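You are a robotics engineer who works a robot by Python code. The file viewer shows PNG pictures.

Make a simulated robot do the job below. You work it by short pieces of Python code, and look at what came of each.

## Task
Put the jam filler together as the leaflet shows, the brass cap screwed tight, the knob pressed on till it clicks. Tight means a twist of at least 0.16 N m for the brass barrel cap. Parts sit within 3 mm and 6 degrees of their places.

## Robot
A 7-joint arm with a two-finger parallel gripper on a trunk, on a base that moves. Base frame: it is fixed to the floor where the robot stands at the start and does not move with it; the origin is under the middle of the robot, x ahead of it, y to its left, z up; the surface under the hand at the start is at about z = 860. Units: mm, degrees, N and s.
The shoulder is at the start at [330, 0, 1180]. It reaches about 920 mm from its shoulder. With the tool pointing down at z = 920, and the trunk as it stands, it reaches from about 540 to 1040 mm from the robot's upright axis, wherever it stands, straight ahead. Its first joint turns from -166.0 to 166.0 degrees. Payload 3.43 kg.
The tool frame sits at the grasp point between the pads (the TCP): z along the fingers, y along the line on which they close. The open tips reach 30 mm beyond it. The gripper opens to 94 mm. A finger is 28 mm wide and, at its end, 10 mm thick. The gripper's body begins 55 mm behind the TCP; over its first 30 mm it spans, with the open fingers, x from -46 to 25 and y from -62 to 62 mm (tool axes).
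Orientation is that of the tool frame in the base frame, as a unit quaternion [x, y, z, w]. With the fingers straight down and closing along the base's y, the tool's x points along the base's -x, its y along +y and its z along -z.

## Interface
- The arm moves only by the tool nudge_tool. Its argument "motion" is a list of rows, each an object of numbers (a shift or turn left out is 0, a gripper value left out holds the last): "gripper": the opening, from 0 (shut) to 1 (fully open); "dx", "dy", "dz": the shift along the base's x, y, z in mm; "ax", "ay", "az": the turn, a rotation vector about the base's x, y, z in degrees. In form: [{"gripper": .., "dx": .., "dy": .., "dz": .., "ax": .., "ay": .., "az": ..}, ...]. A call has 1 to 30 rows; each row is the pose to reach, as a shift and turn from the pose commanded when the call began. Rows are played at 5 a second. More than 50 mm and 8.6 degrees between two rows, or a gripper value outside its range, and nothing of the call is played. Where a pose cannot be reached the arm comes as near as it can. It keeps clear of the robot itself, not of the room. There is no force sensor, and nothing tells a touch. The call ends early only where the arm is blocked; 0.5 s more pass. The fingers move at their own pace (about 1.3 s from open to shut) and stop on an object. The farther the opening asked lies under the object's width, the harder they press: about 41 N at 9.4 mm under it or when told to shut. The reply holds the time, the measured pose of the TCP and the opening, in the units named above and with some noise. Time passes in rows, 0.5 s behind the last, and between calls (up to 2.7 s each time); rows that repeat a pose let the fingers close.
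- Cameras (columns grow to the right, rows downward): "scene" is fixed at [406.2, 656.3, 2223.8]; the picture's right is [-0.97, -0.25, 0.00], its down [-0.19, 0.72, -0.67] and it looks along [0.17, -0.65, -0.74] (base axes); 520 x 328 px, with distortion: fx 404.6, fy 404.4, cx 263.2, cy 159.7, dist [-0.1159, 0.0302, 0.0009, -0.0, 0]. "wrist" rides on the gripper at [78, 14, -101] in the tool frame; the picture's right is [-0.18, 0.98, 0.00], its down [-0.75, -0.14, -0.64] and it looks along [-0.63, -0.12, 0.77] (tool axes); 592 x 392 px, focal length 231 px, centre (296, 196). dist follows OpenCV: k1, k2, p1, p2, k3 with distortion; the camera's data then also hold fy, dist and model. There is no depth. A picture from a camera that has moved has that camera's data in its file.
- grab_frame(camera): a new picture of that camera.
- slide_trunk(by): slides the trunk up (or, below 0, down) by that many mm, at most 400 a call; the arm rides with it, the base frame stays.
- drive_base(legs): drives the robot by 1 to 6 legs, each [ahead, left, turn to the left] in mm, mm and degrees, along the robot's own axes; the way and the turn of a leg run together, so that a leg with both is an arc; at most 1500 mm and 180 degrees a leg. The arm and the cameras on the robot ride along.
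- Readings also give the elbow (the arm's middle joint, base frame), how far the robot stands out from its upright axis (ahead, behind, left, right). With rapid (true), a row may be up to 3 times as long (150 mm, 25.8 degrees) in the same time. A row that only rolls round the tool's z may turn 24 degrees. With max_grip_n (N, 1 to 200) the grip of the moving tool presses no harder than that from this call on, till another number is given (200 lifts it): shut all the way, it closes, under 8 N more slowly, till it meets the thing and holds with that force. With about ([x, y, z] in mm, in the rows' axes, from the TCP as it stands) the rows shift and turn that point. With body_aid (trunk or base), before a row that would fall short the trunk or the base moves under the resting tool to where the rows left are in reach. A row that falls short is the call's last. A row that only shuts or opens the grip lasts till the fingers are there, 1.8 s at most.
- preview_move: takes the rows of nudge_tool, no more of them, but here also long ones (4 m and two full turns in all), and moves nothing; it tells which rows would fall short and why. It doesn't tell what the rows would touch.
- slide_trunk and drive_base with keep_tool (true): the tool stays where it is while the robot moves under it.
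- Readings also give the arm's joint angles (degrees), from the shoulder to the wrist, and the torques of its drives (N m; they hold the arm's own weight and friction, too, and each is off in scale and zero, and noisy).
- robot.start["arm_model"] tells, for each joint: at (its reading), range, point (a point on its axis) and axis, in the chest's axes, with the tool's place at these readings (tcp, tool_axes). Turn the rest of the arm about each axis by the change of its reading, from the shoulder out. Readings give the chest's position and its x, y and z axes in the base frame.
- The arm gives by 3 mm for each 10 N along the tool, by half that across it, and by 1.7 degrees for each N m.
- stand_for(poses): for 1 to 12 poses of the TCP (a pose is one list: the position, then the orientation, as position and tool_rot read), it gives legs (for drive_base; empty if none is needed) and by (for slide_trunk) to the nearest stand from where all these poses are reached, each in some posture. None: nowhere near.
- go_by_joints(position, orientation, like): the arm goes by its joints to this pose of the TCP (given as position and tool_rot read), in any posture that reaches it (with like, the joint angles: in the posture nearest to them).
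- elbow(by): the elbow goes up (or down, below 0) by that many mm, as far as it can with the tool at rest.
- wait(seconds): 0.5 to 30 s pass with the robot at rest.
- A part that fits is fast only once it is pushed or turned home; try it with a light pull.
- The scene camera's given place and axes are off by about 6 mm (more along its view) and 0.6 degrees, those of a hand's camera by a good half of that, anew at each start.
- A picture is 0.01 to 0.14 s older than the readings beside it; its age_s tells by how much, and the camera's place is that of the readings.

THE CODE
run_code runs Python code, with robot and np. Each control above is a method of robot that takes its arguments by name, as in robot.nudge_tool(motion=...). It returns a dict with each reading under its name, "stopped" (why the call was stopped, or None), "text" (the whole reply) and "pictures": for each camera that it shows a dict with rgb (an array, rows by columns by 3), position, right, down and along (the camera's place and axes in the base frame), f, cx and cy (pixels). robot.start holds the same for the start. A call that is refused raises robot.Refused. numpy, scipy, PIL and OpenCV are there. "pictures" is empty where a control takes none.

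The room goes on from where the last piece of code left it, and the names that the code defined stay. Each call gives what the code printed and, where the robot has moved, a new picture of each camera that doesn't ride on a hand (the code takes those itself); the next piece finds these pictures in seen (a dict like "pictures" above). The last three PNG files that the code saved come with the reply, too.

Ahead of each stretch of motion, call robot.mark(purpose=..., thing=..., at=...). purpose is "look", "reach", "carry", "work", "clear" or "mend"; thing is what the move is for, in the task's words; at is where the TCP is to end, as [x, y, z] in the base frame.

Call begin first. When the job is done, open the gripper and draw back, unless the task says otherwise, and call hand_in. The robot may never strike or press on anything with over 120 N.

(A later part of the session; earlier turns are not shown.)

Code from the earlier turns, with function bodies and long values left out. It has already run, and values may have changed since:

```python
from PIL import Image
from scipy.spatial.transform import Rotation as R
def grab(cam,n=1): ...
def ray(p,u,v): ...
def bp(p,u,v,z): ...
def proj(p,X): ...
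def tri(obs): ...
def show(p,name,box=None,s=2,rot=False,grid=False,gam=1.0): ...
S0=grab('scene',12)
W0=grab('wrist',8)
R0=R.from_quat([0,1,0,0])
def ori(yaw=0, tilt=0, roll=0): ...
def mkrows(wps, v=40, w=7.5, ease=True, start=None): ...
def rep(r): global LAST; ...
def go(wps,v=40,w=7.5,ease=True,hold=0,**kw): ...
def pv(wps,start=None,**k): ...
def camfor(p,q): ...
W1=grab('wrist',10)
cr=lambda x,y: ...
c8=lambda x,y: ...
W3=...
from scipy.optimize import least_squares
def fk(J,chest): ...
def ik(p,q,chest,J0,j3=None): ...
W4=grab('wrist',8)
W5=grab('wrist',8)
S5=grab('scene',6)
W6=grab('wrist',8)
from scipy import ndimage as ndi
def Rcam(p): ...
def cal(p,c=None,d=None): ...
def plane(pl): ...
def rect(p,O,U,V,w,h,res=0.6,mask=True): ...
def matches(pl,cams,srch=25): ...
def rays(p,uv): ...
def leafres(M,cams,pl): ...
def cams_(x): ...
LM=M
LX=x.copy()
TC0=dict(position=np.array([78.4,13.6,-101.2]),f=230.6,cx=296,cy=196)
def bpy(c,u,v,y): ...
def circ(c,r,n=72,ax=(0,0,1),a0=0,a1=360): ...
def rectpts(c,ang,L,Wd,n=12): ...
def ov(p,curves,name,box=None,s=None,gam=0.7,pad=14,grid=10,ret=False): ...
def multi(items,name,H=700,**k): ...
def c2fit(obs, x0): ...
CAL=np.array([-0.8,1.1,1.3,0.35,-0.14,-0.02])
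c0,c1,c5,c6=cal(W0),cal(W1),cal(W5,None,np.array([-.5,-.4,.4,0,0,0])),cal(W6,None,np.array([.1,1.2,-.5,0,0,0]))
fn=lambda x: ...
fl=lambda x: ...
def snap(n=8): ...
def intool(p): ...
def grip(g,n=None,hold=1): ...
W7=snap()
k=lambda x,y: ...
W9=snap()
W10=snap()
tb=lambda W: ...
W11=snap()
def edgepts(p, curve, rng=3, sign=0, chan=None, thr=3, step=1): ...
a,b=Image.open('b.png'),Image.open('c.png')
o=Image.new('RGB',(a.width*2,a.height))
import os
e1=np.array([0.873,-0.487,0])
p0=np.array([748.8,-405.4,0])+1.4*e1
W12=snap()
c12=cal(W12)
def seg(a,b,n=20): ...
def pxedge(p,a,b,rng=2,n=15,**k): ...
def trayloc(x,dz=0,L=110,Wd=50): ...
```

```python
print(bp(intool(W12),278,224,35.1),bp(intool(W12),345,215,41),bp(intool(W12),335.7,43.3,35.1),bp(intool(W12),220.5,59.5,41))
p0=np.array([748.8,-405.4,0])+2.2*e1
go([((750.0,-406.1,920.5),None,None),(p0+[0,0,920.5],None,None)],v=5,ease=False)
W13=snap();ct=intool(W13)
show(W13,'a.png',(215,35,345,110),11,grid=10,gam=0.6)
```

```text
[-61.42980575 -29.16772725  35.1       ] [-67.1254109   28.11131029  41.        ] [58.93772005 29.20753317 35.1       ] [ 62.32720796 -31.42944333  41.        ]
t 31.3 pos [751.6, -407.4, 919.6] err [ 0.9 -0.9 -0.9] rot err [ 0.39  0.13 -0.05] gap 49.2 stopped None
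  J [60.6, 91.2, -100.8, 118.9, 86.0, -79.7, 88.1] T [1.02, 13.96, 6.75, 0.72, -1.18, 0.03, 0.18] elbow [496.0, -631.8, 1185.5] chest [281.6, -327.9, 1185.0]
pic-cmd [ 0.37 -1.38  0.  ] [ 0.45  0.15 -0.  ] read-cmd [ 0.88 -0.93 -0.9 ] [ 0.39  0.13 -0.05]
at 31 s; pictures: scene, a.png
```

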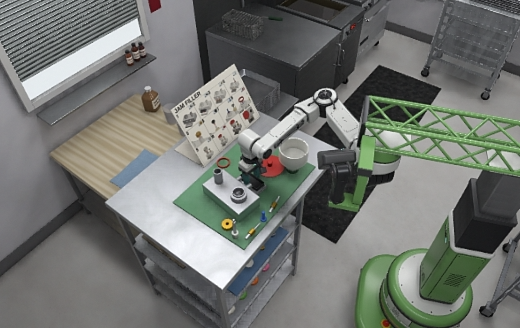

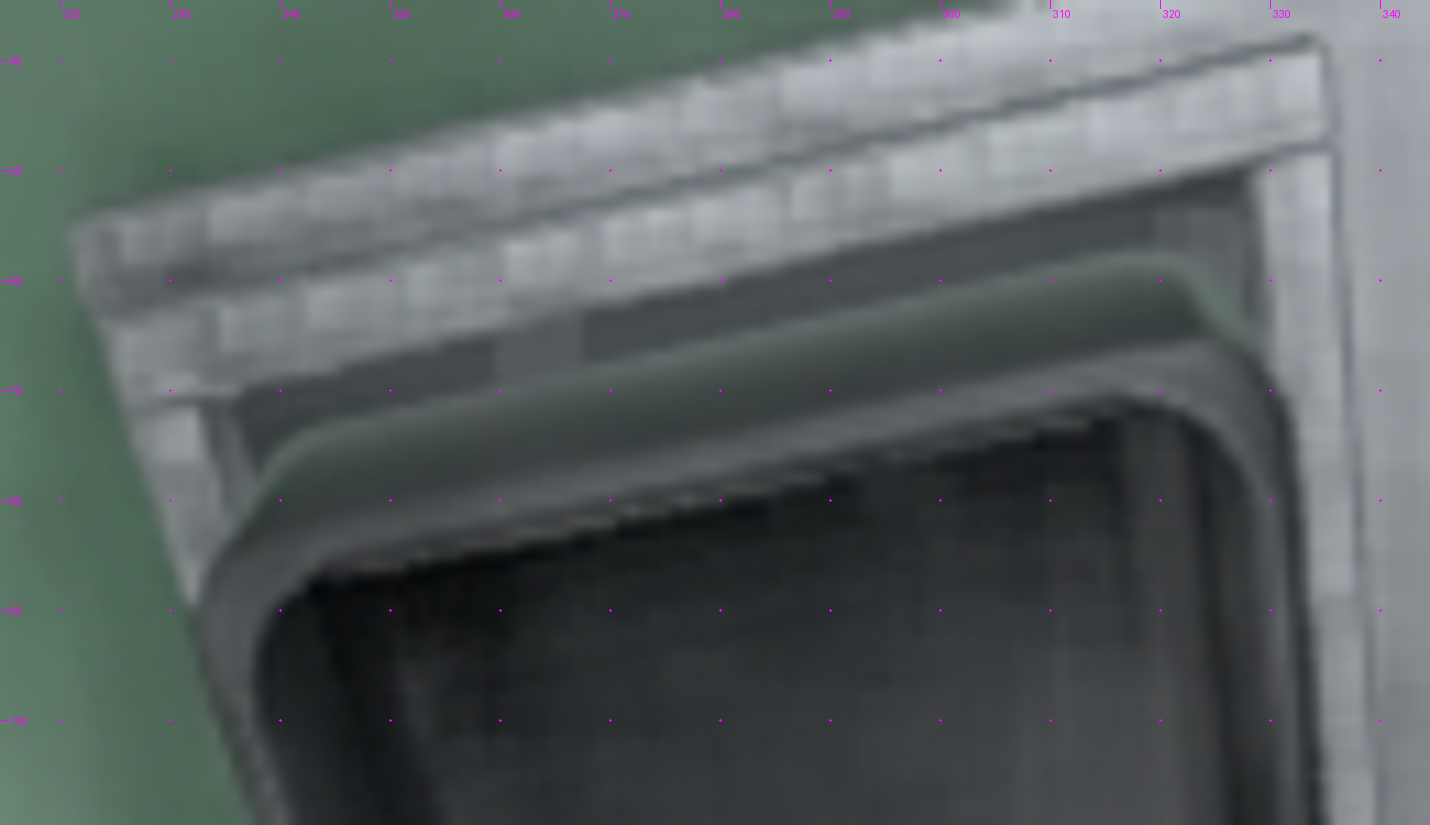

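```python
print([bp(ct,*u,W13['t'][2]-882).round(2) for u in [(232.7,71.2),(328.3,49.7)]])
robot.mark(purpose="carry",thing="drip tray",at=[750.5,-406.4,913])
p0=np.array([748.8,-405.4,0])+1.8*e1
go([(p0+[0,0,912.5],None,None)],v=4,ease=False)
W14=snap();ct=intool(W14)
show(W14,'a.png',(200,25,390,245),5,grid=10,gam=0.6)
```

```text
[array([ 56.2 , -26.17,  38.05]), array([56.49, 25.61, 38.05])]
t 32.2 pos [750.4, -406.6, 914.5] err [ 0.  -0.3  2. ] rot err [-0.06 -0.22 -0.05] gap 49.2 stopped None
  J [60.5, 90.6, -101.6, 119.2, 84.5, -79.4, 88.9] T [0.16, 12.47, 5.66, -0.25, -1.16, 0.53, 0.16] elbow [498.4, -628.8, 1181.2] chest [281.4, -327.9, 1185.2]
pic-cmd [ 0.23 -2.42  1.55] [-0.04 -0.34 -0.18] read-cmd [ 0.03 -0.32  2.  ] [-0.06 -0.22 -0.05]
at 32 s; pictures: scene, a.png
```

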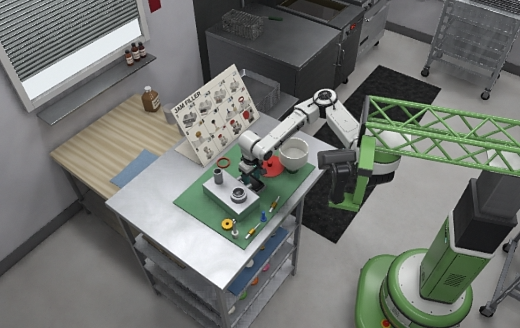

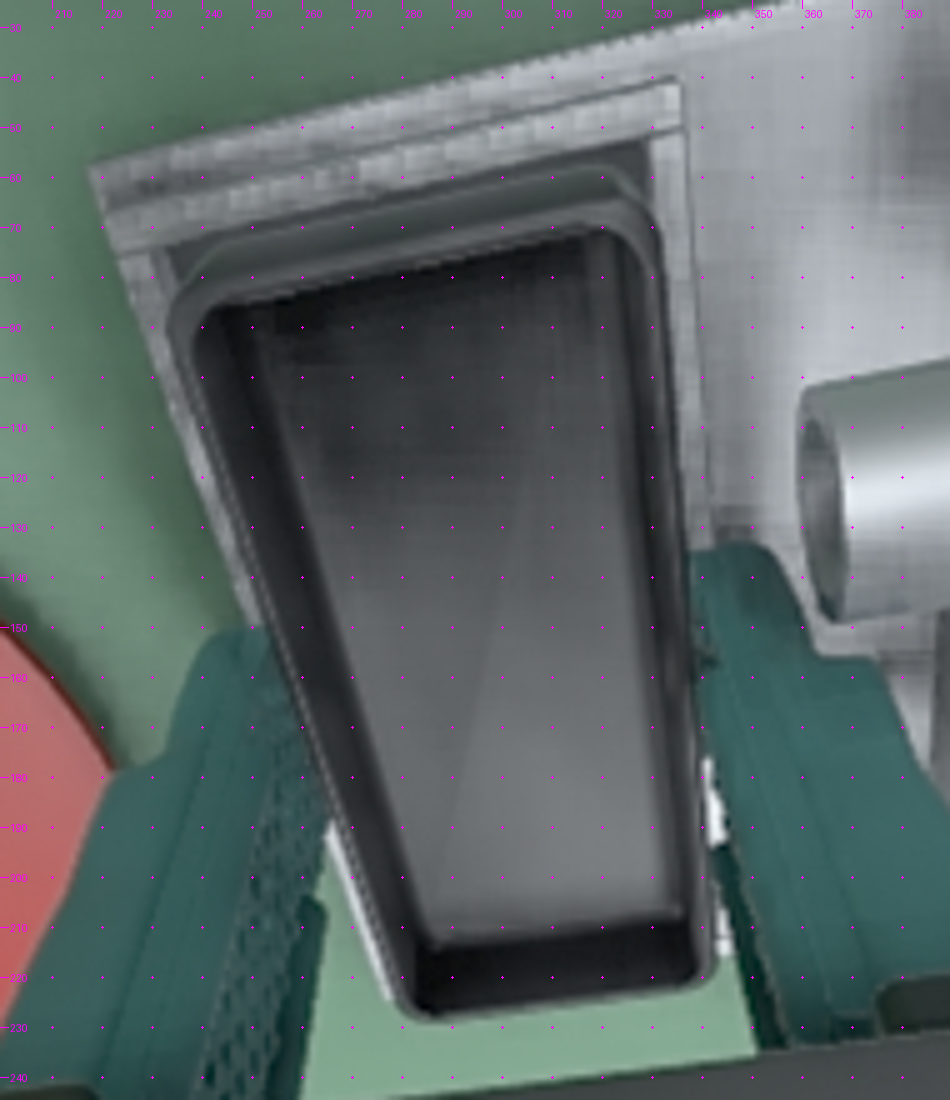

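```python
k=lambda x,y:(x/3-.5,30+y/3-.5)
# hopper rim, outer edge in W0 ; foot in W9
def sc(p,d):
    q=dict(p);M=R.from_rotvec(np.radians(d[3:6])).as_matrix();q.update(position=p['position']+d[:3],right=M@p['right'],down=M@p['down'],along=M@p['along']);return q
known=[(c6_,X) for c6_,X in [((657,882),(685.6,-301.8,932)),((441,677),(904,-488.5,880)),((583,727),(None))] if X]
c6f=lambda x,y:(150+x/6-0.5,50+y/6-0.5)
K=[(c6f(657,882),(685.6,-301.8,932)),(c6f(441,677),(904,-488.5,880)),(c8(613,525),(679.7,-404.7,876)),(c8(455,410),(790,-466.5,876)),(c8(407,231),(853.7,-584.6,887)),(c8(566,302),(749.2,-557.1,883))]
s=least_squares(lambda d:np.r_[np.concatenate([proj(sc(S0,d),X)[0]-uv for uv,X in K])/0.4,d[:3]/6,d[3:]/0.6],np.zeros(6));SD=s.x;print(SD.round(2),s.fun.round(1))
s5=sc(S5,SD)
k6=lambda x,y:(195+x/6-.5,120+y/6-.5)
rim0=[k(37,270),k(135,193),k(300,255),k(424,415),k(335,492),k(150,430)]
rimS=[k6(504,168),k6(593,103),k6(684,172),k6(600,235)]
xo,res=c2fit([(c0,rim0,fl),(s5,rimS,fl)],[600,-520,1000,62]);print('hopper rim',xo.round(1),res.round(1))
multi([(c0,[circ(xo[:3],xo[3])]),(s5,[circ(xo[:3],xo[3])])],'a.png')
show(W5,'b.png',(500,0,592,170),7,grid=10)
show(W0,'c.png',(240,90,410,135),9,grid=10)
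```

```text
[-0.67  1.65  2.63 -0.43 -0.57 -0.07] [-0.2 -0.7  0.6 -0.8  1.4  2.4 -0.7  0.2 -1.  -0.5 -0.1 -0.7 -0.1  0.3
  0.4 -0.7 -0.9 -0.1]
hopper rim [ 598.6 -533.5 1003.8   63. ] [-0.3  0.2 -0.8  0.5 -0.4  0.4 -0.6  0.8  0.9  0. ]
at 32 s; pictures: a.png, b.png, c.png
```

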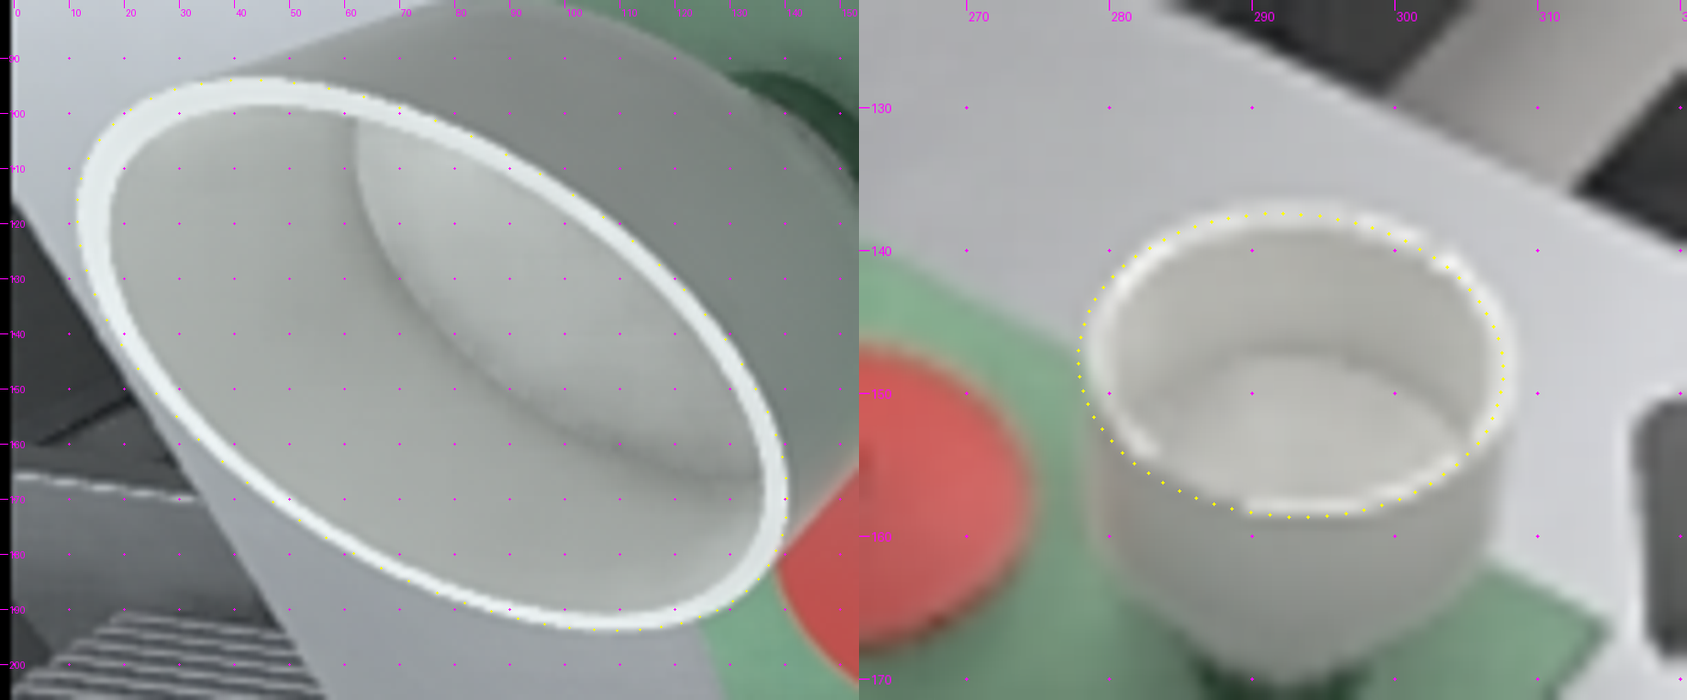

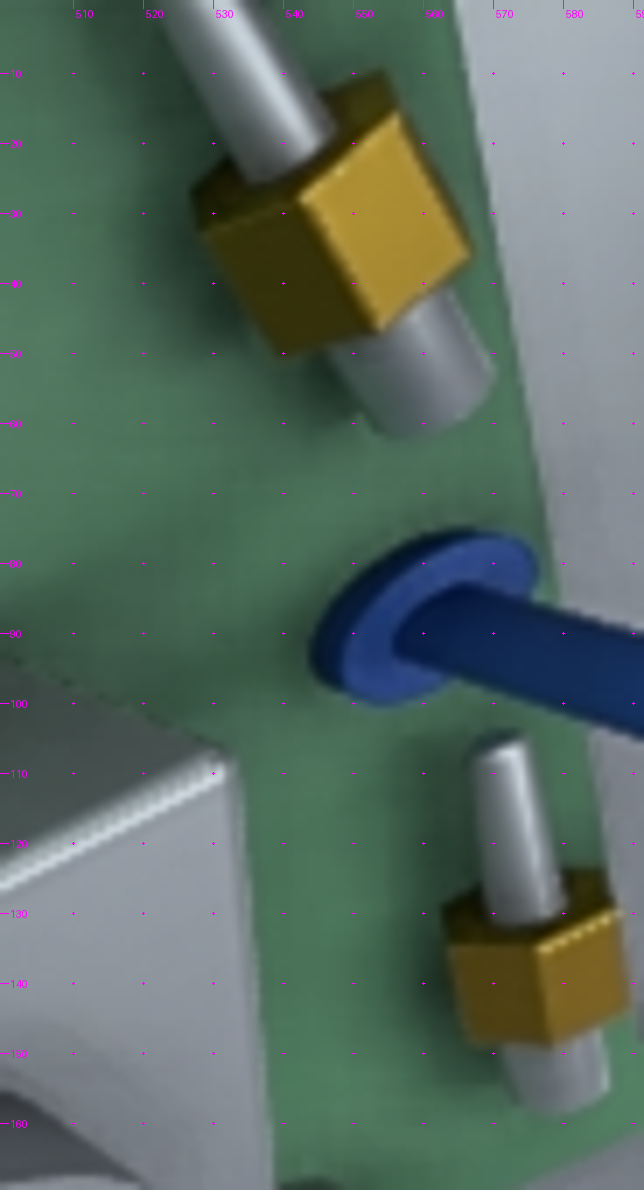

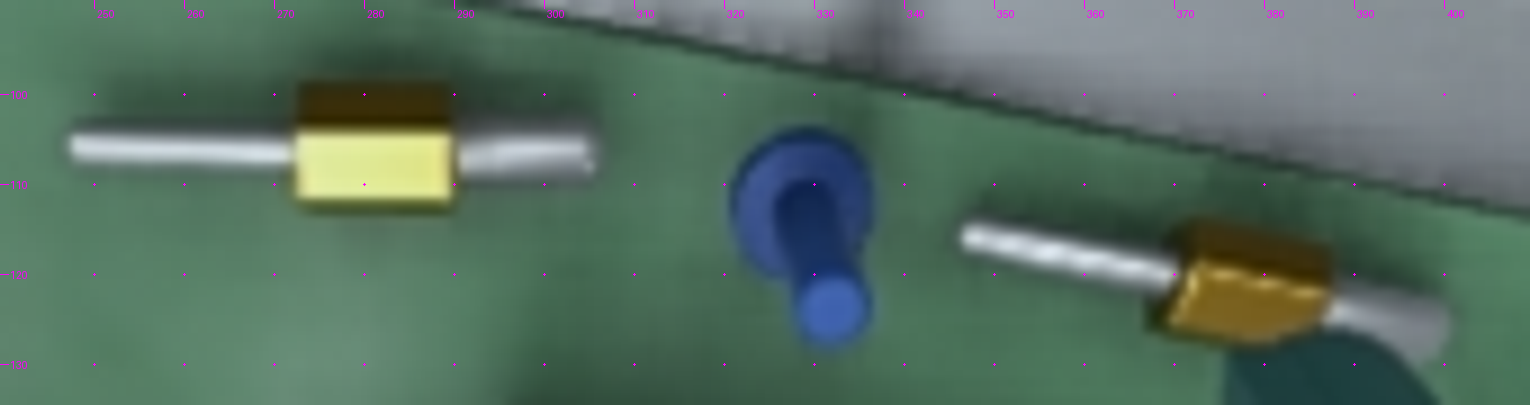

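```python
N1=[tri([(c5,*a),(c0,*b)]) for a,b in [((542.3,27.7),(272.5,111.8)),((556.3,15.5),(272.5,104)),((566.8,36),(289.7,104)),((553.5,46.7),(289.7,111.8))]]
for n in N1: print(n)
print('hex top centre',np.mean([n[0] for n in N1],0))
print('n1 tip',bp(c0,247,105.7,883),'shank',bp(c0,305.5,106.7,883))
N2=[tri([(c5,*a),(c0,*b)]) for a,b in [((576.3,135.3),(369.3,125)),((588,129.5),(372.5,118.7)),((589.5,143.3),(387.3,122))]]
for n in N2: print(n)
print('n2 tip',tri([(c5,571,105.5),(c0,346.3,115.7)]),'shank',bp(c0,400.3,126.5,883))
print('valve foot',tri([(c5,561.5,88),(c0,329,113)]))
for W,nm in [(W13,'a.png')]:
    S=sc(grab('scene',8),SD);W=W14
    bx=[W['t']+W['q'].apply(rectpts([x0,y0,z],0,L,Wd)) for x0,y0,z,L,Wd in [(-10.5,0,-55,71,124),(78,14,-101,2,2),(0,0,30,28,70),(0,0,-205,2,2)]]
    ov(S,bx,nm,box=(220,115,300,200),s=12)
ov(sc(S0,SD),[np.array([594,-277,1140.])+R0.apply(rectpts([x0,y0,z],0,L,Wd)) for x0,y0,z,L,Wd in [(-10.5,0,-55,71,124),(78,14,-101,2,2),(0,0,30,28,114),(0,0,-205,2,2)]],'b.png',box=(250,105,330,200),s=11)
```

```text
(array([ 632.09949617, -323.74882102,  891.43876682]), [array([-0. ,  0.1]), array([-0., -0.])])
(array([ 621.19678388, -320.95204116,  890.76021282]), [array([-0.,  0.]), array([-0., -0.])])
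(array([ 626.19044564, -295.83385246,  890.35539482]), [array([ 0.1, -0.2]), array([0.1, 0.1])])
(array([ 636.94430949, -298.33689331,  890.84096013]), [array([-0.1,  0.3]), array([-0.1, -0.1])])
hex top centre [ 629.10775879 -309.71790199  890.84883365]
n1 tip [ 618.80167786 -360.9754207   883.        ] shank [ 636.74822024 -273.66026593  883.        ]
(array([ 680.90179553, -179.32048842,  891.05075254]), [array([ 0.1, -0.4]), array([0.1, 0.2])])
(array([ 671.17051816, -174.81654245,  891.23325756]), [array([ 0. , -0.1]), array([0. , 0.1])])
(array([ 680.78805585, -152.03441967,  890.8027538 ]), [array([-0.,  0.]), array([-0., -0.])])
n2 tip (array([ 661.73099131, -213.38134537,  883.1825655 ]), [array([-0.1,  0.4]), array([-0.2, -0.2])]) shank [ 696.00140216 -128.43956004  883.        ]
valve foot (array([ 653.99408247, -239.25723499,  879.43837507]), [array([-0.1,  0.4]), array([-0.1, -0.2])])
at 32 s; pictures: a.png, b.png
```

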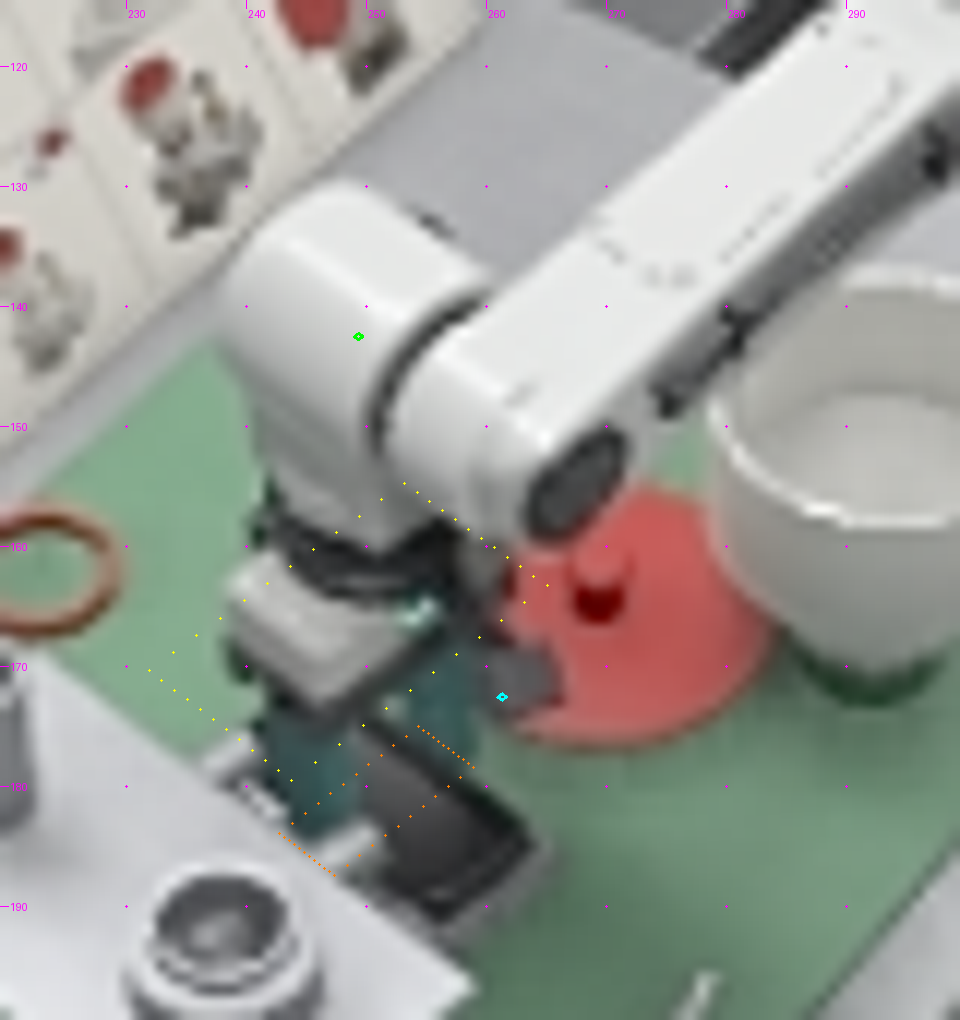

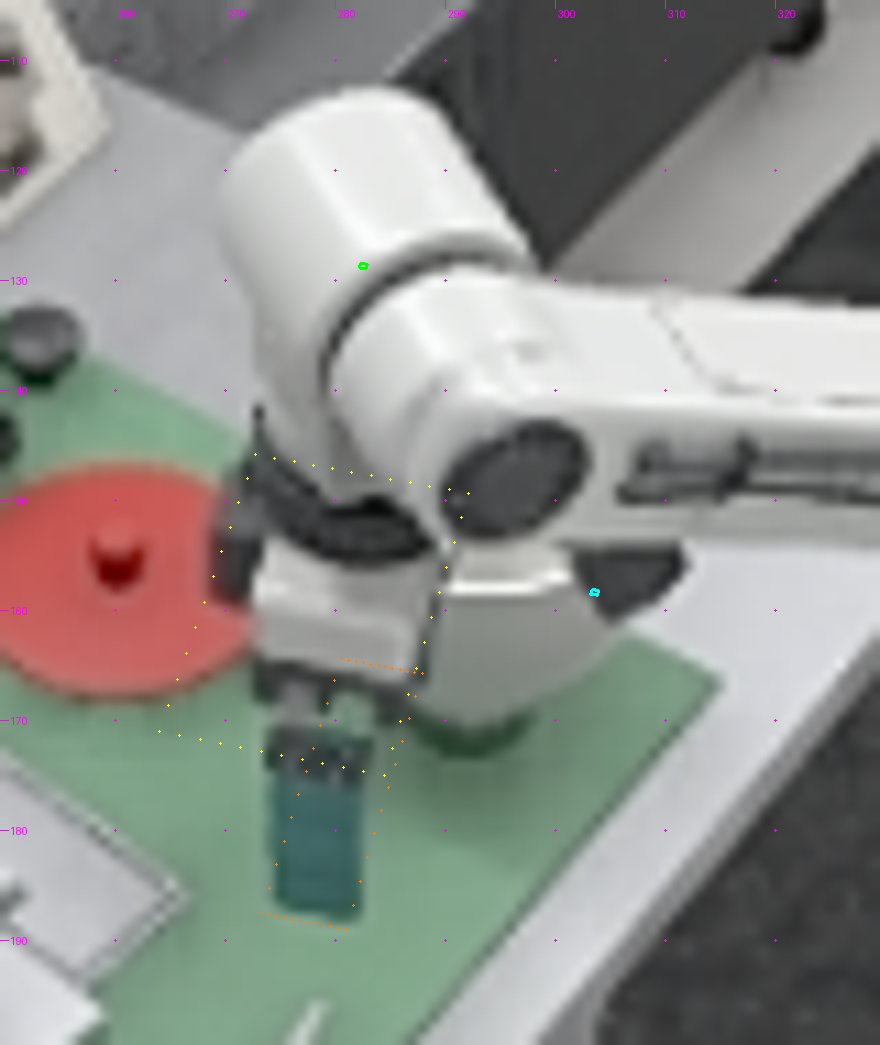

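```python
robot.mark(purpose="clear",thing="drip tray",at=[750,-407,965])
grip(0.61)
go([((750.4,-406.3,960),None,None)],v=25)
W15=snap()
robot.mark(purpose="reach",thing="nozzle",at=[628,-314,905])
a1=np.array([np.cos(np.radians(78.9)),np.sin(np.radians(78.9)),0])
g1=np.array([629.1,-309.7,0])-4*a1
go([((735,-400,985),ori(-20),None),((650,-335,985),ori(60),0.42),(g1+[0,0,955],ori(78.9),0.4)],w=8.2)
W16=snap();show(W15,'a.png',None,2);show(W16,'b.png',None,2.5)
```

```text
t 33.2 pos [752.4, -407.8, 913.3] err [ 2.  -1.5  0.8] rot err [ 0.14  0.08 -0.16] gap 57.3 stopped None
  J [60.4, 90.5, -101.6, 118.8, 84.9, -79.4, 88.5] T [-0.08, 13.97, 6.8, 0.05, -1.11, -0.06, 0.13] elbow [495.5, -630.1, 1182.5] chest [281.6, -327.9, 1185.1]
t 34.2 pos [751.0, -407.6, 959.4] err [ 0.6 -1.3 -0.6] rot err [ 0.14  0.08 -0.16] gap 57.3 stopped None
  J [61.1, 95.0, -96.2, 119.9, 91.4, -82.0, 88.2] T [0.05, 13.25, 6.45, -0.57, -1.19, 0.02, 0.2] elbow [492.3, -632.3, 1205.8] chest [281.4, -327.9, 1181.7]
pic-cmd [ 0.66 -2.1   0.44] [ 0.25 -0.1  -0.19] read-cmd [ 0.6 -1.3 -0.6] [ 0.14  0.08 -0.16]
t 38.0 pos [628.3, -313.7, 954.6] err [-0.  -0.1 -0.4] rot err [-0.23  0.1  -0.1 ] gap 38.2 stopped None
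  J [60.2, 92.8, -96.7, 145.0, 86.2, -84.0, 6.2] T [0.62, 11.81, 5.48, 0.35, -1.2, -0.02, 0.18] elbow [500.6, -630.1, 1200.7] chest [281.1, -327.0, 1182.9]
pic-cmd [ 0.15 -0.12  0.23] [-0.18  0.18 -0.14] read-cmd [-0.03 -0.07 -0.4 ] [-0.23  0.1  -0.1 ]
at 38 s; pictures: scene, a.png, b.png
```

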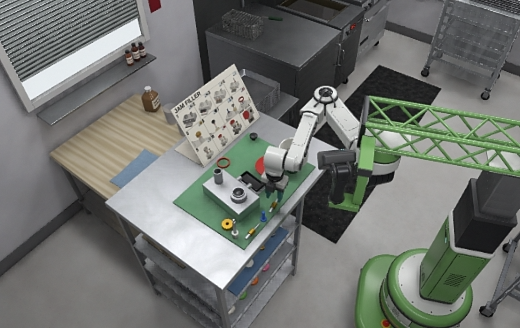

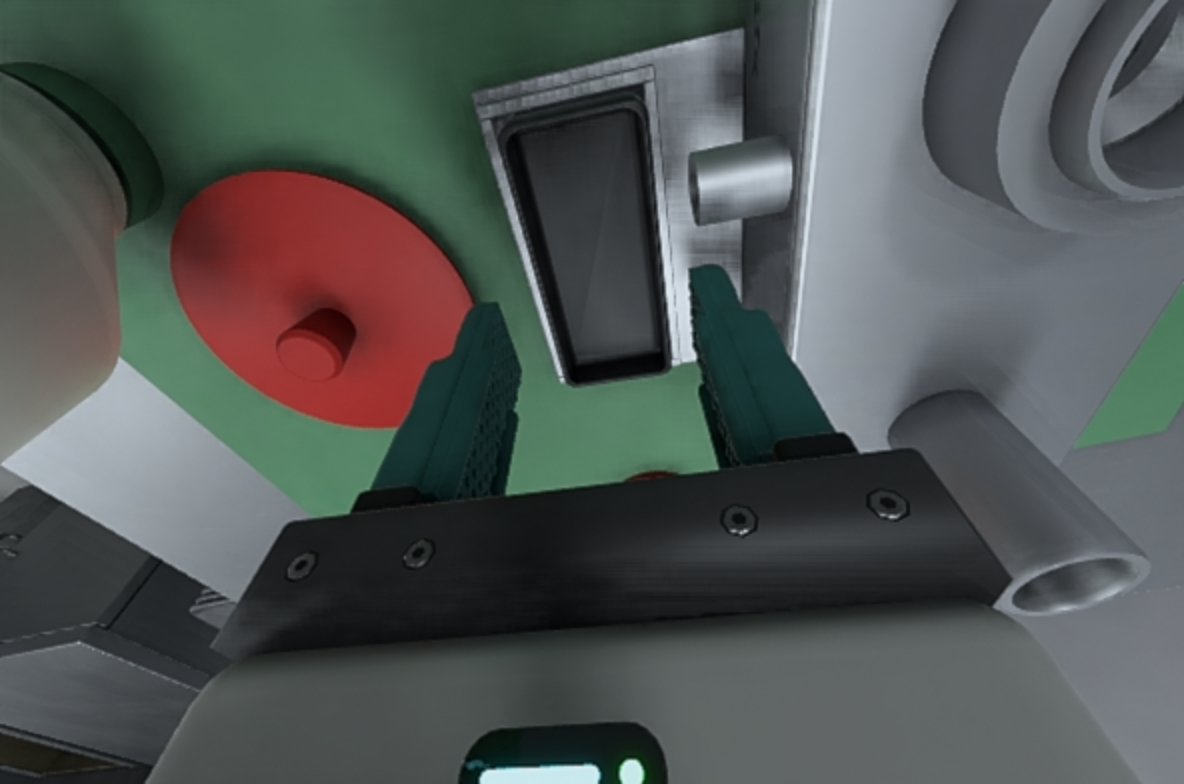

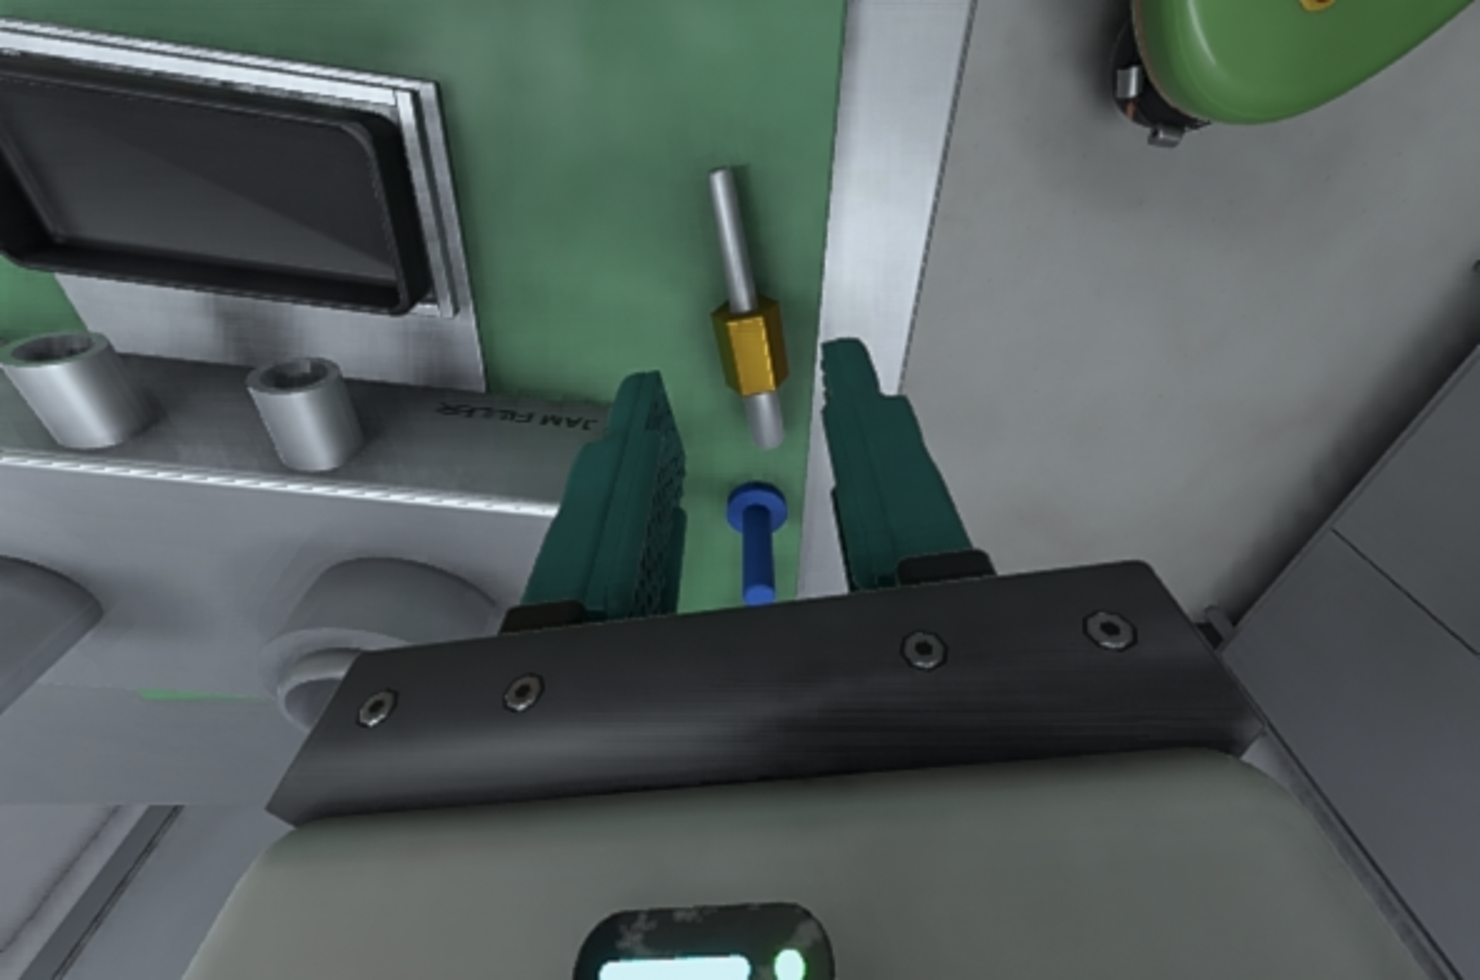

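```python
show(W16,'a.png',(265,55,335,190),8,grid=10,gam=0.8)
show(W16,'b.png',(0,120,160,200),9,grid=10,gam=0.8)
show(W15,'c.png',(330,55,410,125),10,grid=10,gam=0.8)
```

```text
at 38 s; pictures: a.png, b.png, c.png
```

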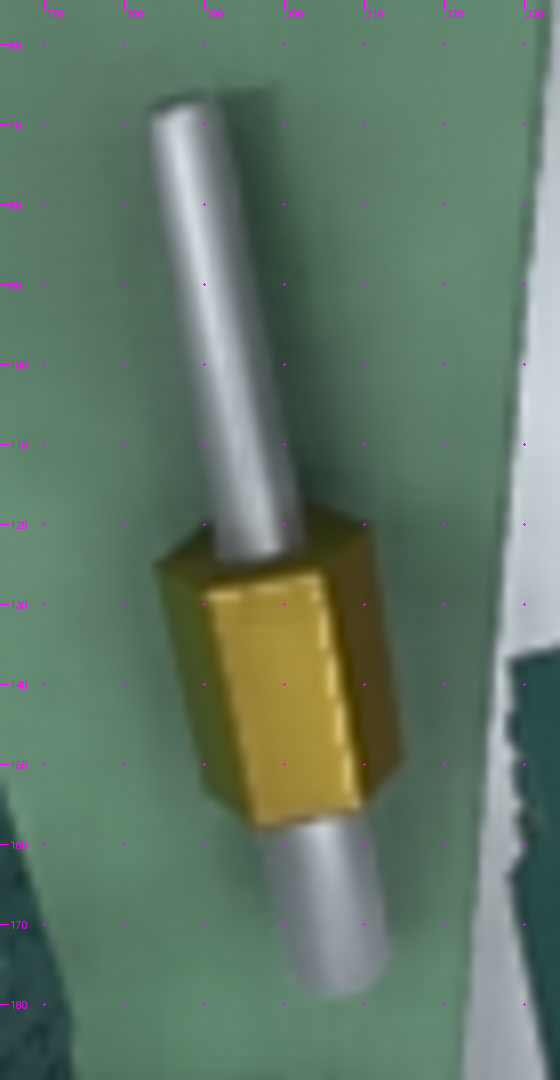

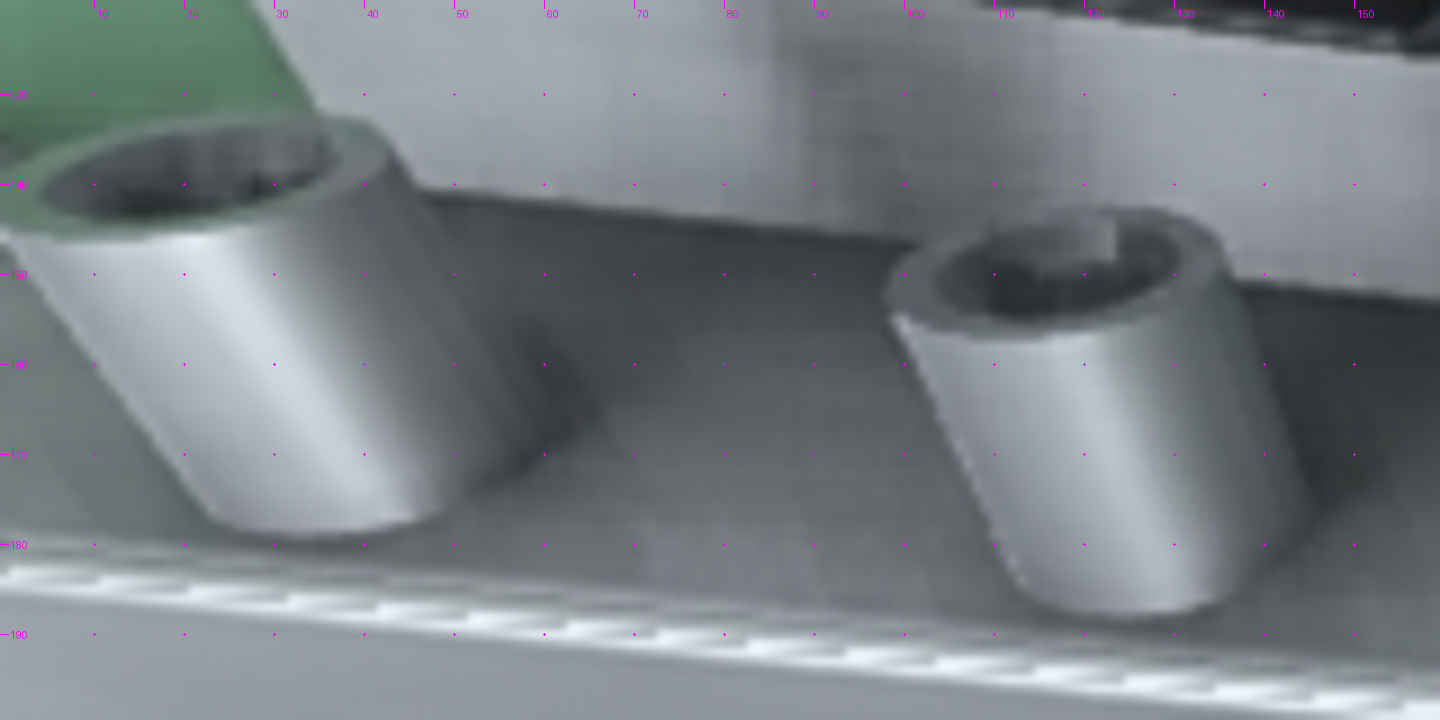

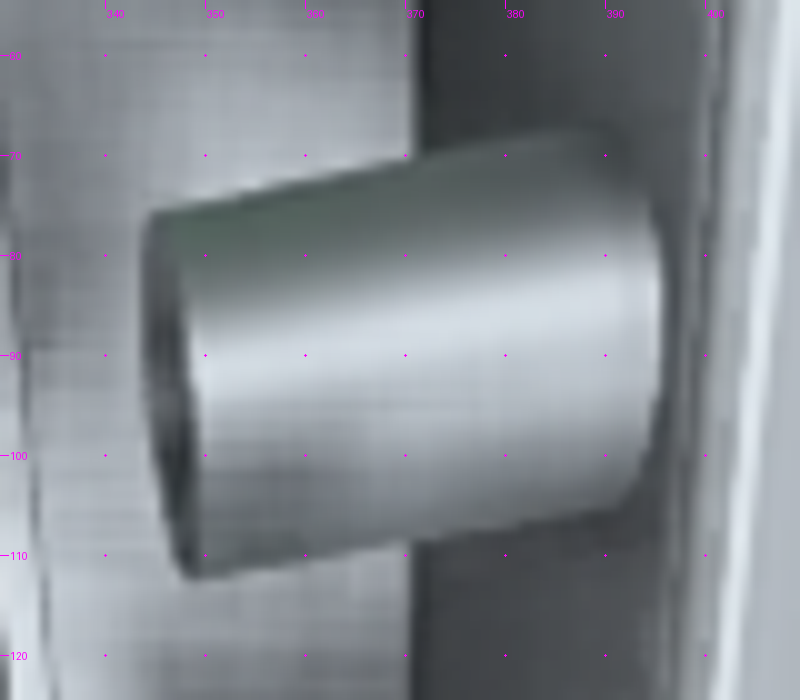

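```python
VIEW={'0':W0,'1':W1,'3':W3,'4':W4,'5':W5,'6':W6,'7':W7,'9':W9,'10':W10,'14':W14,'15':W15,'16':W16}
Z=np.array([0,0,1.])
def dvec(a): return np.array([np.cos(np.radians(a)),np.sin(np.radians(a)),0])
def sil(c,a,b,r,side):
    a=np.array(a,float);b=np.array(b,float);ax=(b-a)/np.linalg.norm(b-a);v=c['position']-a;v=v-ax*(v@ax);D=np.linalg.norm(v);v/=D;w=np.cross(ax,v)
    o=r*(v*r/D+side*w*np.sqrt(1-(r/D)**2));return np.array([a+o,b+o])
def cdist(c,curve,pts):
    pts=np.atleast_2d(np.array(pts,float));uv=proj(c,curve)
    if len(uv)==1: return (uv[0]-pts[0])
    a=uv[:-1];d=uv[1:]-a;dd=np.maximum((d*d).sum(1),1e-12)
    e=pts[:,None]-a[None];t=np.clip((e*d).sum(2)/dd,0,1);k=np.argmin(((e-t[...,None]*d)**2).sum(2),1);e=e[np.arange(len(pts)),k]
    return (d[k,0]*e[:,1]-d[k,1]*e[:,0])/np.sqrt(dd[k])
P=dict(ox=750.9,oy=-407.3,th=-29.1,HL=112,HW=52,zr=882,zp=876,PL=128,pn=-33,Df=62,zt=932,BL=214,Db=176,se=30,zs=917,Ds=34,Ro=10,Ri=7,so=0)
def Bw(P,e,n,z): return np.array([P['ox'],P['oy'],z])+e*dvec(P['th'])+n*dvec(P['th']+90)
def spc(P,s,n=None): return Bw(P,s*P['se']+P['so'],P['Ds'] if n is None else n,P['zs'])
def F_face(s,r): return lambda P,c:circ(spc(P,s),P[r],90,dvec(P['th']+90))
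def F_root(s): return lambda P,c:circ(spc(P,s,P['Df']),P['Ro'],90,dvec(P['th']+90))
def F_sil(s): return lambda P,c:np.r_[sil(c,spc(P,s),spc(P,s,P['Df']),P['Ro'],1),sil(c,spc(P,s),spc(P,s,P['Df']),P['Ro'],-1)[::-1]]
F_hin=lambda P,c:rectpts(Bw(P,0,0,P['zr']),P['th'],P['HL'],P['HW'],2)
def F_pt(f): return lambda P,c:np.array([f(P)])
hA=F_pt(lambda P:Bw(P,-P['HL']/2,-P['HW']/2,P['zr']));hB=F_pt(lambda P:Bw(P,-P['HL']/2,P['HW']/2,P['zr']))
pA=F_pt(lambda P:Bw(P,-P['PL']/2,P['pn'],P['zp']));pB=F_pt(lambda P:Bw(P,-P['PL']/2,P['Df'],P['zp']));pC=F_pt(lambda P:Bw(P,P['PL']/2,P['pn'],P['zp']));pD=F_pt(lambda P:Bw(P,P['PL']/2,P['Df'],P['zp']))
F_foot=lambda P,c:np.array([Bw(P,-70,P['Df'],P['zp']),Bw(P,70,P['Df'],P['zp'])])
OBS=[('5',F_hin,[(424.5,54),(431,73),(438.3,93),(435,97.7),(400,118.8),(370,136.8),(352,147.7),(347,145.3),(329.5,118.7),(338,110.8),(380,82),(410,61)]),
('6',hA,[(532.8,172.5)]),('6',hB,[(508.5,209)]),('9',hA,[(244.3,59.7)]),('9',hB,[(327.2,42.6)]),('10',hA,[(234.5,74.2)]),('10',hB,[(327.3,53.4)]),
('5',pA,[(427.5,39.5)]),('0',pA,[(234.3,144)]),('6',pA,[(538.5,163.7)]),('9',pA,[(233,46.7)]),('10',pA,[(222.2,58)]),('16',pA,[(175,32.3)]),
('5',pB,[(450,112.5)]),('0',pB,[(284.6,158.7)]),('6',pB,[(499,225.3)]),('9',pB,[(382,13.2)]),('16',pB,[(194.3,157.2)]),('15',pB,[(371.8,13.3)]),
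('5',pC,[(320,115)]),('5',pD,[(355.5,166.8)]),('16',pD,[(45.7,140.4)]) if 0 else ('16',F_foot,[(50,140.8),(95,145.7),(145,151.2)]),('9',F_foot,[(377,155),(380.3,70)]),('15',F_foot,[(370.9,60),(370.6,120)]),
('16',F_face(-1,'Ro'),[(98,152.5),(111,157.3),(126,142.6),(135.3,147.5),(122,155.7)]),('16',F_face(-1,'Ri'),[(103.3,151),(113,155),(130.6,148.3),(122,143.9),(124,153.2)]),
('16',F_face(1,'Ro'),[(12,146),(32,132.3),(42.7,136.5),(5,137.7),(24,144.7)]),('16',F_face(1,'Ri'),[(3.8,141),(15,143.9),(36.4,136.3),(27,133.3),(15,135.2),(28,141.7)]),
('16',F_sil(-1),[(101,159.5),(111.5,181.5),(138,153.5),(142,165)]),('16',F_sil(1),[(4,151.3),(20.5,173.5),(44,138.5),(49.5,147)]),
('16',F_root(-1),[(125,188.2),(117,187),(133,186.8)]),('16',F_root(1),[(34,179.2),(26,178.2),(44,177.8)]),
('15',F_sil(-1),[(347,75.3),(369,70.7),(351,112.1),(369,108.8),(388,105.8)]),('15',F_face(-1,'Ro'),[(343.5,85),(344.5,100),(349.7,100),(348.3,88)]),('15',F_root(-1),[(395.7,85),(395,96)]),
('9',F_sil(-1),[(356,80.3),(378,75.6),(360,120.5),(377,117.7),(400,114)]),('9',F_face(-1,'Ro'),[(351.7,90),(353,110),(358.6,107),(357.3,93)]),('9',F_root(-1),[(410.3,92),(409,104)]),
('6',F_face(-1,'Ro'),[(490,235.5),(497,231.2),(514.3,243),(507,247.2),(497,244.5)]),('6',F_face(-1,'Ri'),[(493.3,237),(498,233),(510.8,242),(506,245)]),('6',F_sil(-1),[(484,245),(508,253.5)]),
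('5',F_face(-1,'Ro'),[(421,129.5),(427,133.3),(442.3,123),(437,119.8)]),('5',F_face(-1,'Ri'),[(423.6,128.8),(439.5,124),(429,131.6)]),('5',F_sil(-1),[(424,138),(446,133)]),
]
VD={k:np.zeros(6) for k in VIEW}
def vcam(k,d=None,c=None): return cal(VIEW[k],c,VD[k] if d is None else d)
def solve(OBS,free,calfree=True,leaf=True,pri={},sig=0.35,fixviews=()):
    global CAL
    ks=sorted({o[0] for o in OBS}|({'0','1','3','4','5','6'} if leaf else set()))
    for k in ks: VD.setdefault(k,np.zeros(6))
    ks=[k for k in ks if k not in fixviews]
    x0=np.r_[[P[f] for f in free],CAL,PLN,np.concatenate([VD[k] for k in ks]) if ks else []];n=len(free)
    def f(x):
        Q=dict(P);Q.update(zip(free,x[:n]));c=x[n:n+6] if calfree else CAL
        cams={k:vcam(k,x[n+9+6*i:n+15+6*i],c) for i,k in enumerate(ks)};cams.update({k:vcam(k,None,c) for k in fixviews})
        out=[cdist(cams[o[0]],o[1](Q,cams[o[0]]),o[2])/sig*(o[3] if len(o)>3 else 1) for o in OBS]
        if leaf: out.append(leafres(LM,[cams[k] for k in '013456'],x[n+6:n+9])/0.25)
        else: out.append(x[n+6:n+9]-PLN)
        out+=[x[n:n+3]/3,x[n+3:n+6]/0.4] if calfree else [x[n:n+6]-CAL]
        for i,k in enumerate(ks):
            s=1 if 't' in VIEW[k] else 1.4
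            out.append(x[n+9+6*i:n+15+6*i]/(s*np.array([.45,.45,.45,.06,.06,.06])))
        out.append([(Q[k]-v[0])/v[1] for k,v in pri.items()])
        if calfree and GOBS: out+= [g(cal(TC0,c),Q) for g in GOBS]
        f.out=out;return np.concatenate(out)
    s=least_squares(f,x0,loss='soft_l1',max_nfev=25);x=s.x;f(x)
    sd=np.sqrt(np.diag(np.linalg.pinv(s.jac.T@s.jac)))
    P.update(zip(free,map(float,x[:n])))
    if calfree: CAL=x[n:n+6].copy()
    PLN[:]=x[n+6:n+9]
    for i,k in enumerate(ks): VD[k]=x[n+9+6*i:n+15+6*i].copy()
    print({k:(round(P[k],2),round(float(sd[i]),2)) for i,k in enumerate(free)})
    if calfree: print('CAL',CAL.round(2),sd[n:n+6].round(2))
    print('VD',{k:VD[k].round(2).tolist() for k in ks[-4:]})
    print('bad',[(i,o[0],(r*sig).round(1).tolist()) for i,(o,r) in enumerate(zip(OBS,f.out)) if np.abs(r).max()*sig>0.9])
PLN=LX[6:9].copy()
# symmetric fingertip corners and the held tray's sides, in the tool frame
def gfin(c,Q):
    out=[]
    for g,pts in [(75.1,[(233.7,152.8,-1,1),(247.3,186.5,-1,-1),(359.8,130.3,1,1),(360.7,171.5,1,-1)]),(94.1,[(221.3,154.5,-1,1),(235.3,188.5,-1,-1),(375.7,128,1,1),(374.5,168,1,-1)])]:
        for u,v,sy,sx in pts: out+=list((proj(c,[sx*Q['fx'],sy*(g/2+Q['fy']),Q['fz']])[0]-[u,v])/1.2)
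    return np.array(out)
P.update(fx=14,fy=1,fz=30);GOBS=[gfin]
BODY=['ox','oy','th','HL','HW','zr','zp','PL','pn','Df','se','zs','Ds','Ro','Ri','so','fx','fy','fz']
PRI=dict(fz=(29.5,0.6),so=(0,0.3))
import time;t0=time.time();solve(OBS,BODY,pri=PRI);print(time.time()-t0);print({k:v.round(2) for k,v in VD.items()})
print(spc(P,-1),spc(P,1))
```

```text
{'ox': (750.03, 0.45), 'oy': (-407.63, 0.33), 'th': (-29.21, 0.1), 'HL': (111.31, 0.38), 'HW': (51.77, 0.25), 'zr': (881.6, 0.94), 'zp': (874.58, 0.94), 'PL': (126.87, 0.38), 'pn': (-31.74, 0.18), 'Df': (59.6, 0.23), 'se': (29.86, 0.13), 'zs': (915.89, 0.85), 'Ds': (34.59, 0.18), 'Ro': (10.34, 0.06), 'Ri': (7.52, 0.08), 'so': (-0.1, 0.19), 'fx': (13.98, 0.36), 'fy': (1.45, 0.38), 'fz': (29.37, 0.56)}
CAL [-1.21  0.88  1.61  0.49 -0.05  0.01] [0.33 0.44 0.61 0.08 0.08 0.07]
VD {'4': [-0.09, 0.2, 0.83, 0.04, -0.04, 0.01], '5': [-0.27, -0.24, 1.08, 0.04, 0.06, -0.03], '6': [0.3, 1.77, -0.78, 0.0, -0.02, -0.1], '9': [-0.72, -0.76, -0.33, -0.01, 0.04, -0.01]}
bad [(2, '6', [-0.3, 0.9]), (3, '9', [-0.1, 1.0]), (12, '16', [-1.2, 0.1]), (15, '6', [-1.2, -0.2]), (26, '16', [0.2, 0.4, -0.2, 1.5, 0.2]), (39, '6', [-0.1, -1.0, 0.2, -0.0])]
24.963733911514282
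{'0': array([ 0.18,  0.7 ,  0.31, -0.03, -0.03,  0.02]), '1': array([ 0.27,  0.1 ,  0.27, -0.01, -0.04, -0.01]), '3': array([-0.08, -0.04, -0.59,  0.02,  0.01, -0.  ]), '4': array([-0.09,  0.2 ,  0.83,  0.04, -0.04,  0.01]), '5': array([-0.27, -0.24,  1.08,  0.04,  0.06, -0.03]), '6': array([ 0.3 ,  1.77, -0.78,  0.  , -0.02, -0.1 ]), '7': array([0., 0., 0., 0., 0., 0.]), '9': array([-0.72, -0.76, -0.33, -0.01,  0.04, -0.01]), '10': array([ 0.47,  0.12, -0.19,  0.01, -0.02,  0.01]), '14': array([0., 0., 0., 0., 0., 0.]), '15': array([-0.34, -0.22,  0.02,  0.02,  0.  ,  0.  ]), '16': array([ 0.2 , -0.08,  0.09, -0.03, -0.03,  0.02])}
[ 740.76215875 -362.81060473  915.8938447 ] [ 792.8866951  -391.95758469  915.8938447 ]
at 38 s; pictures: none, as the robot has not moved
```

```python
c0,c5,c16=vcam('0'),vcam('5'),vcam('16')
def noz(x):
    c=np.array(x[:3]);a=dvec(x[3]);l=dvec(x[3]+90);return c,a,l
def hv(x,end,ang,Rh,Lh): 
    c,a,l=noz(x);return c+end*Lh/2*a+Rh*(np.cos(np.radians(ang))*l+np.sin(np.radians(ang))*Z)
# x: centre, yaw, Rh, Lh, Rs, Ls, Rt, Lt
def nres(x):
    Rh,Lh,Rs,Ls,Rt,Lt=x[4:];c,a,l=noz(x);o=[]
    for cam,lst in [(c16,[(-1,120,290.2,128.2),(-1,60,304.5,125.7),(1,120,296,158),(1,60,309.7,155.5),(-1,180,283.5,125.2),(-1,0,311.2,121),(1,0,315.2,149.5),(1,180,290,153.5)]),
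                    (c5,[(-1,120,542.3,27.7),(-1,60,556.3,15.5),(1,60,566.8,36),(1,120,553.5,46.7),(-1,180,528.3,32.5),(1,180,539.5,50.5)]),
                    (c0,[(-1,120,272.5,111.8),(-1,60,272.5,104),(1,60,289.7,104),(1,120,289.7,111.8)])]:
        for e,ang,u,v in lst: o+=list(proj(cam,hv(x,e,ang,Rh,Lh))[0]-[u,v])
    S=lambda cam,p,q,r:np.r_[sil(cam,p,q,r,1),sil(cam,p,q,r,-1)[::-1]]
    s0,s1,t0,t1=c+a*Lh/2,c+a*(Lh/2+Ls),c-a*Lh/2,c-a*(Lh/2+Lt)
    o+=list(cdist(c16,S(c16,s0,s1,Rs),[(297,161),(299.7,172),(310.6,159),(312.7,170)]))+list(cdist(c16,circ(s1,Rs,60,a),[(306.7,179.3)]))
    o+=list(cdist(c16,S(c16,t0,t1,Rt),[(283,72),(290.8,120),(292,70),(302,118)]))+list(cdist(c16,circ(t1,Rt,60,a),[(287,66.8)]))
    o+=list(cdist(c5,S(c5,s0,s1,Rs),[(549,54),(566.5,46.5)]))+list(cdist(c5,circ(s1,Rs,60,a),[(560,62)]))
    return np.array(o)
s=least_squares(nres,[629,-310,881,79,11.3,26,6,24,4,39],loss='soft_l1',f_scale=.5);NZ=s.x;print(NZ.round(2),s.fun.round(1))
print('top of hex',NZ[2]+NZ[4]*.866,'mat',NZ[2]-NZ[4]*.866,'hand now',W16['t']+VD['16'][:3])
```

```text
[ 628.66 -310.26  883.12   78.52   10.61   25.14    5.78   24.58    3.59
   39.3 ] [ 0.2  0.6  0.1  0.6  0.5  0.1 -0.2  0.5  0.4 -0.1 -0.1 -0.7  0.1  0.
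  0.3  0.1  0.2 -0.  -0.3  0.2 -0.1 -0.2 -0.1  0.1 -0.1  0.1 -0.3  0.2
 -0.7  0.1 -1.1  0.7 -1.2  1.  -1.2  0.4  0.6  0.1 -0.4 -0.   0.1 -0.4
  1.3 -1.2  0.6  0.  -0.3  0.1 -0.1]
top of hex 892.312531456715 mat 873.93527619795 hand now [ 628.58706502 -313.8028222   955.00716692]
at 38 s; pictures: none, as the robot has not moved
```

```python
a1=dvec(78.5);g1=np.array([628.7,-310.3,0])-4*a1
go([(g1+[0,0,906],ori(78.6),0.38)],v=22)
W17=snap()
grip(0.0,35)
W18=snap()
multi([(intool(W),[np.array([[0,0,24.]])]) for W in (W17,W18)],'a.png',box=(240,50,370,230),H=1000,gam=0.8)
```

```text
t 39.4 pos [628.8, -315.1, 905.6] err [ 0.9 -0.9 -0.4] rot err [-0.22  0.27  0.12] gap 38.2 stopped None
  J [59.7, 88.4, -105.7, 143.5, 76.6, -82.3, 6.3] T [0.5, 11.09, 5.43, 2.05, -1.24, -0.01, 0.11] elbow [500.3, -628.4, 1165.7] chest [282.1, -327.6, 1185.7]
pic-cmd [-1.06 -0.23  0.51] [-0.15  0.29  0.26] read-cmd [ 0.9  -0.88 -0.4 ] [-0.22  0.27  0.12]
t 40.8 pos [629.1, -315.1, 906.0] err [ 1.2 -0.9  0. ] rot err [-0.06  0.25  0.12] gap 20.7 stopped None
  J [59.7, 88.4, -105.6, 143.4, 76.7, -82.3, 6.2] T [0.54, 11.59, 5.11, 1.3, -1.17, 0.03, 0.18] elbow [500.3, -628.4, 1165.7] chest [282.0, -327.6, 1185.8]
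pic-cmd [-0.75 -0.26  0.93] [-0.12  0.34  0.27] read-cmd [ 1.2  -0.88  0.  ] [-0.06  0.25  0.12]
at 41 s; pictures: scene, a.png
```

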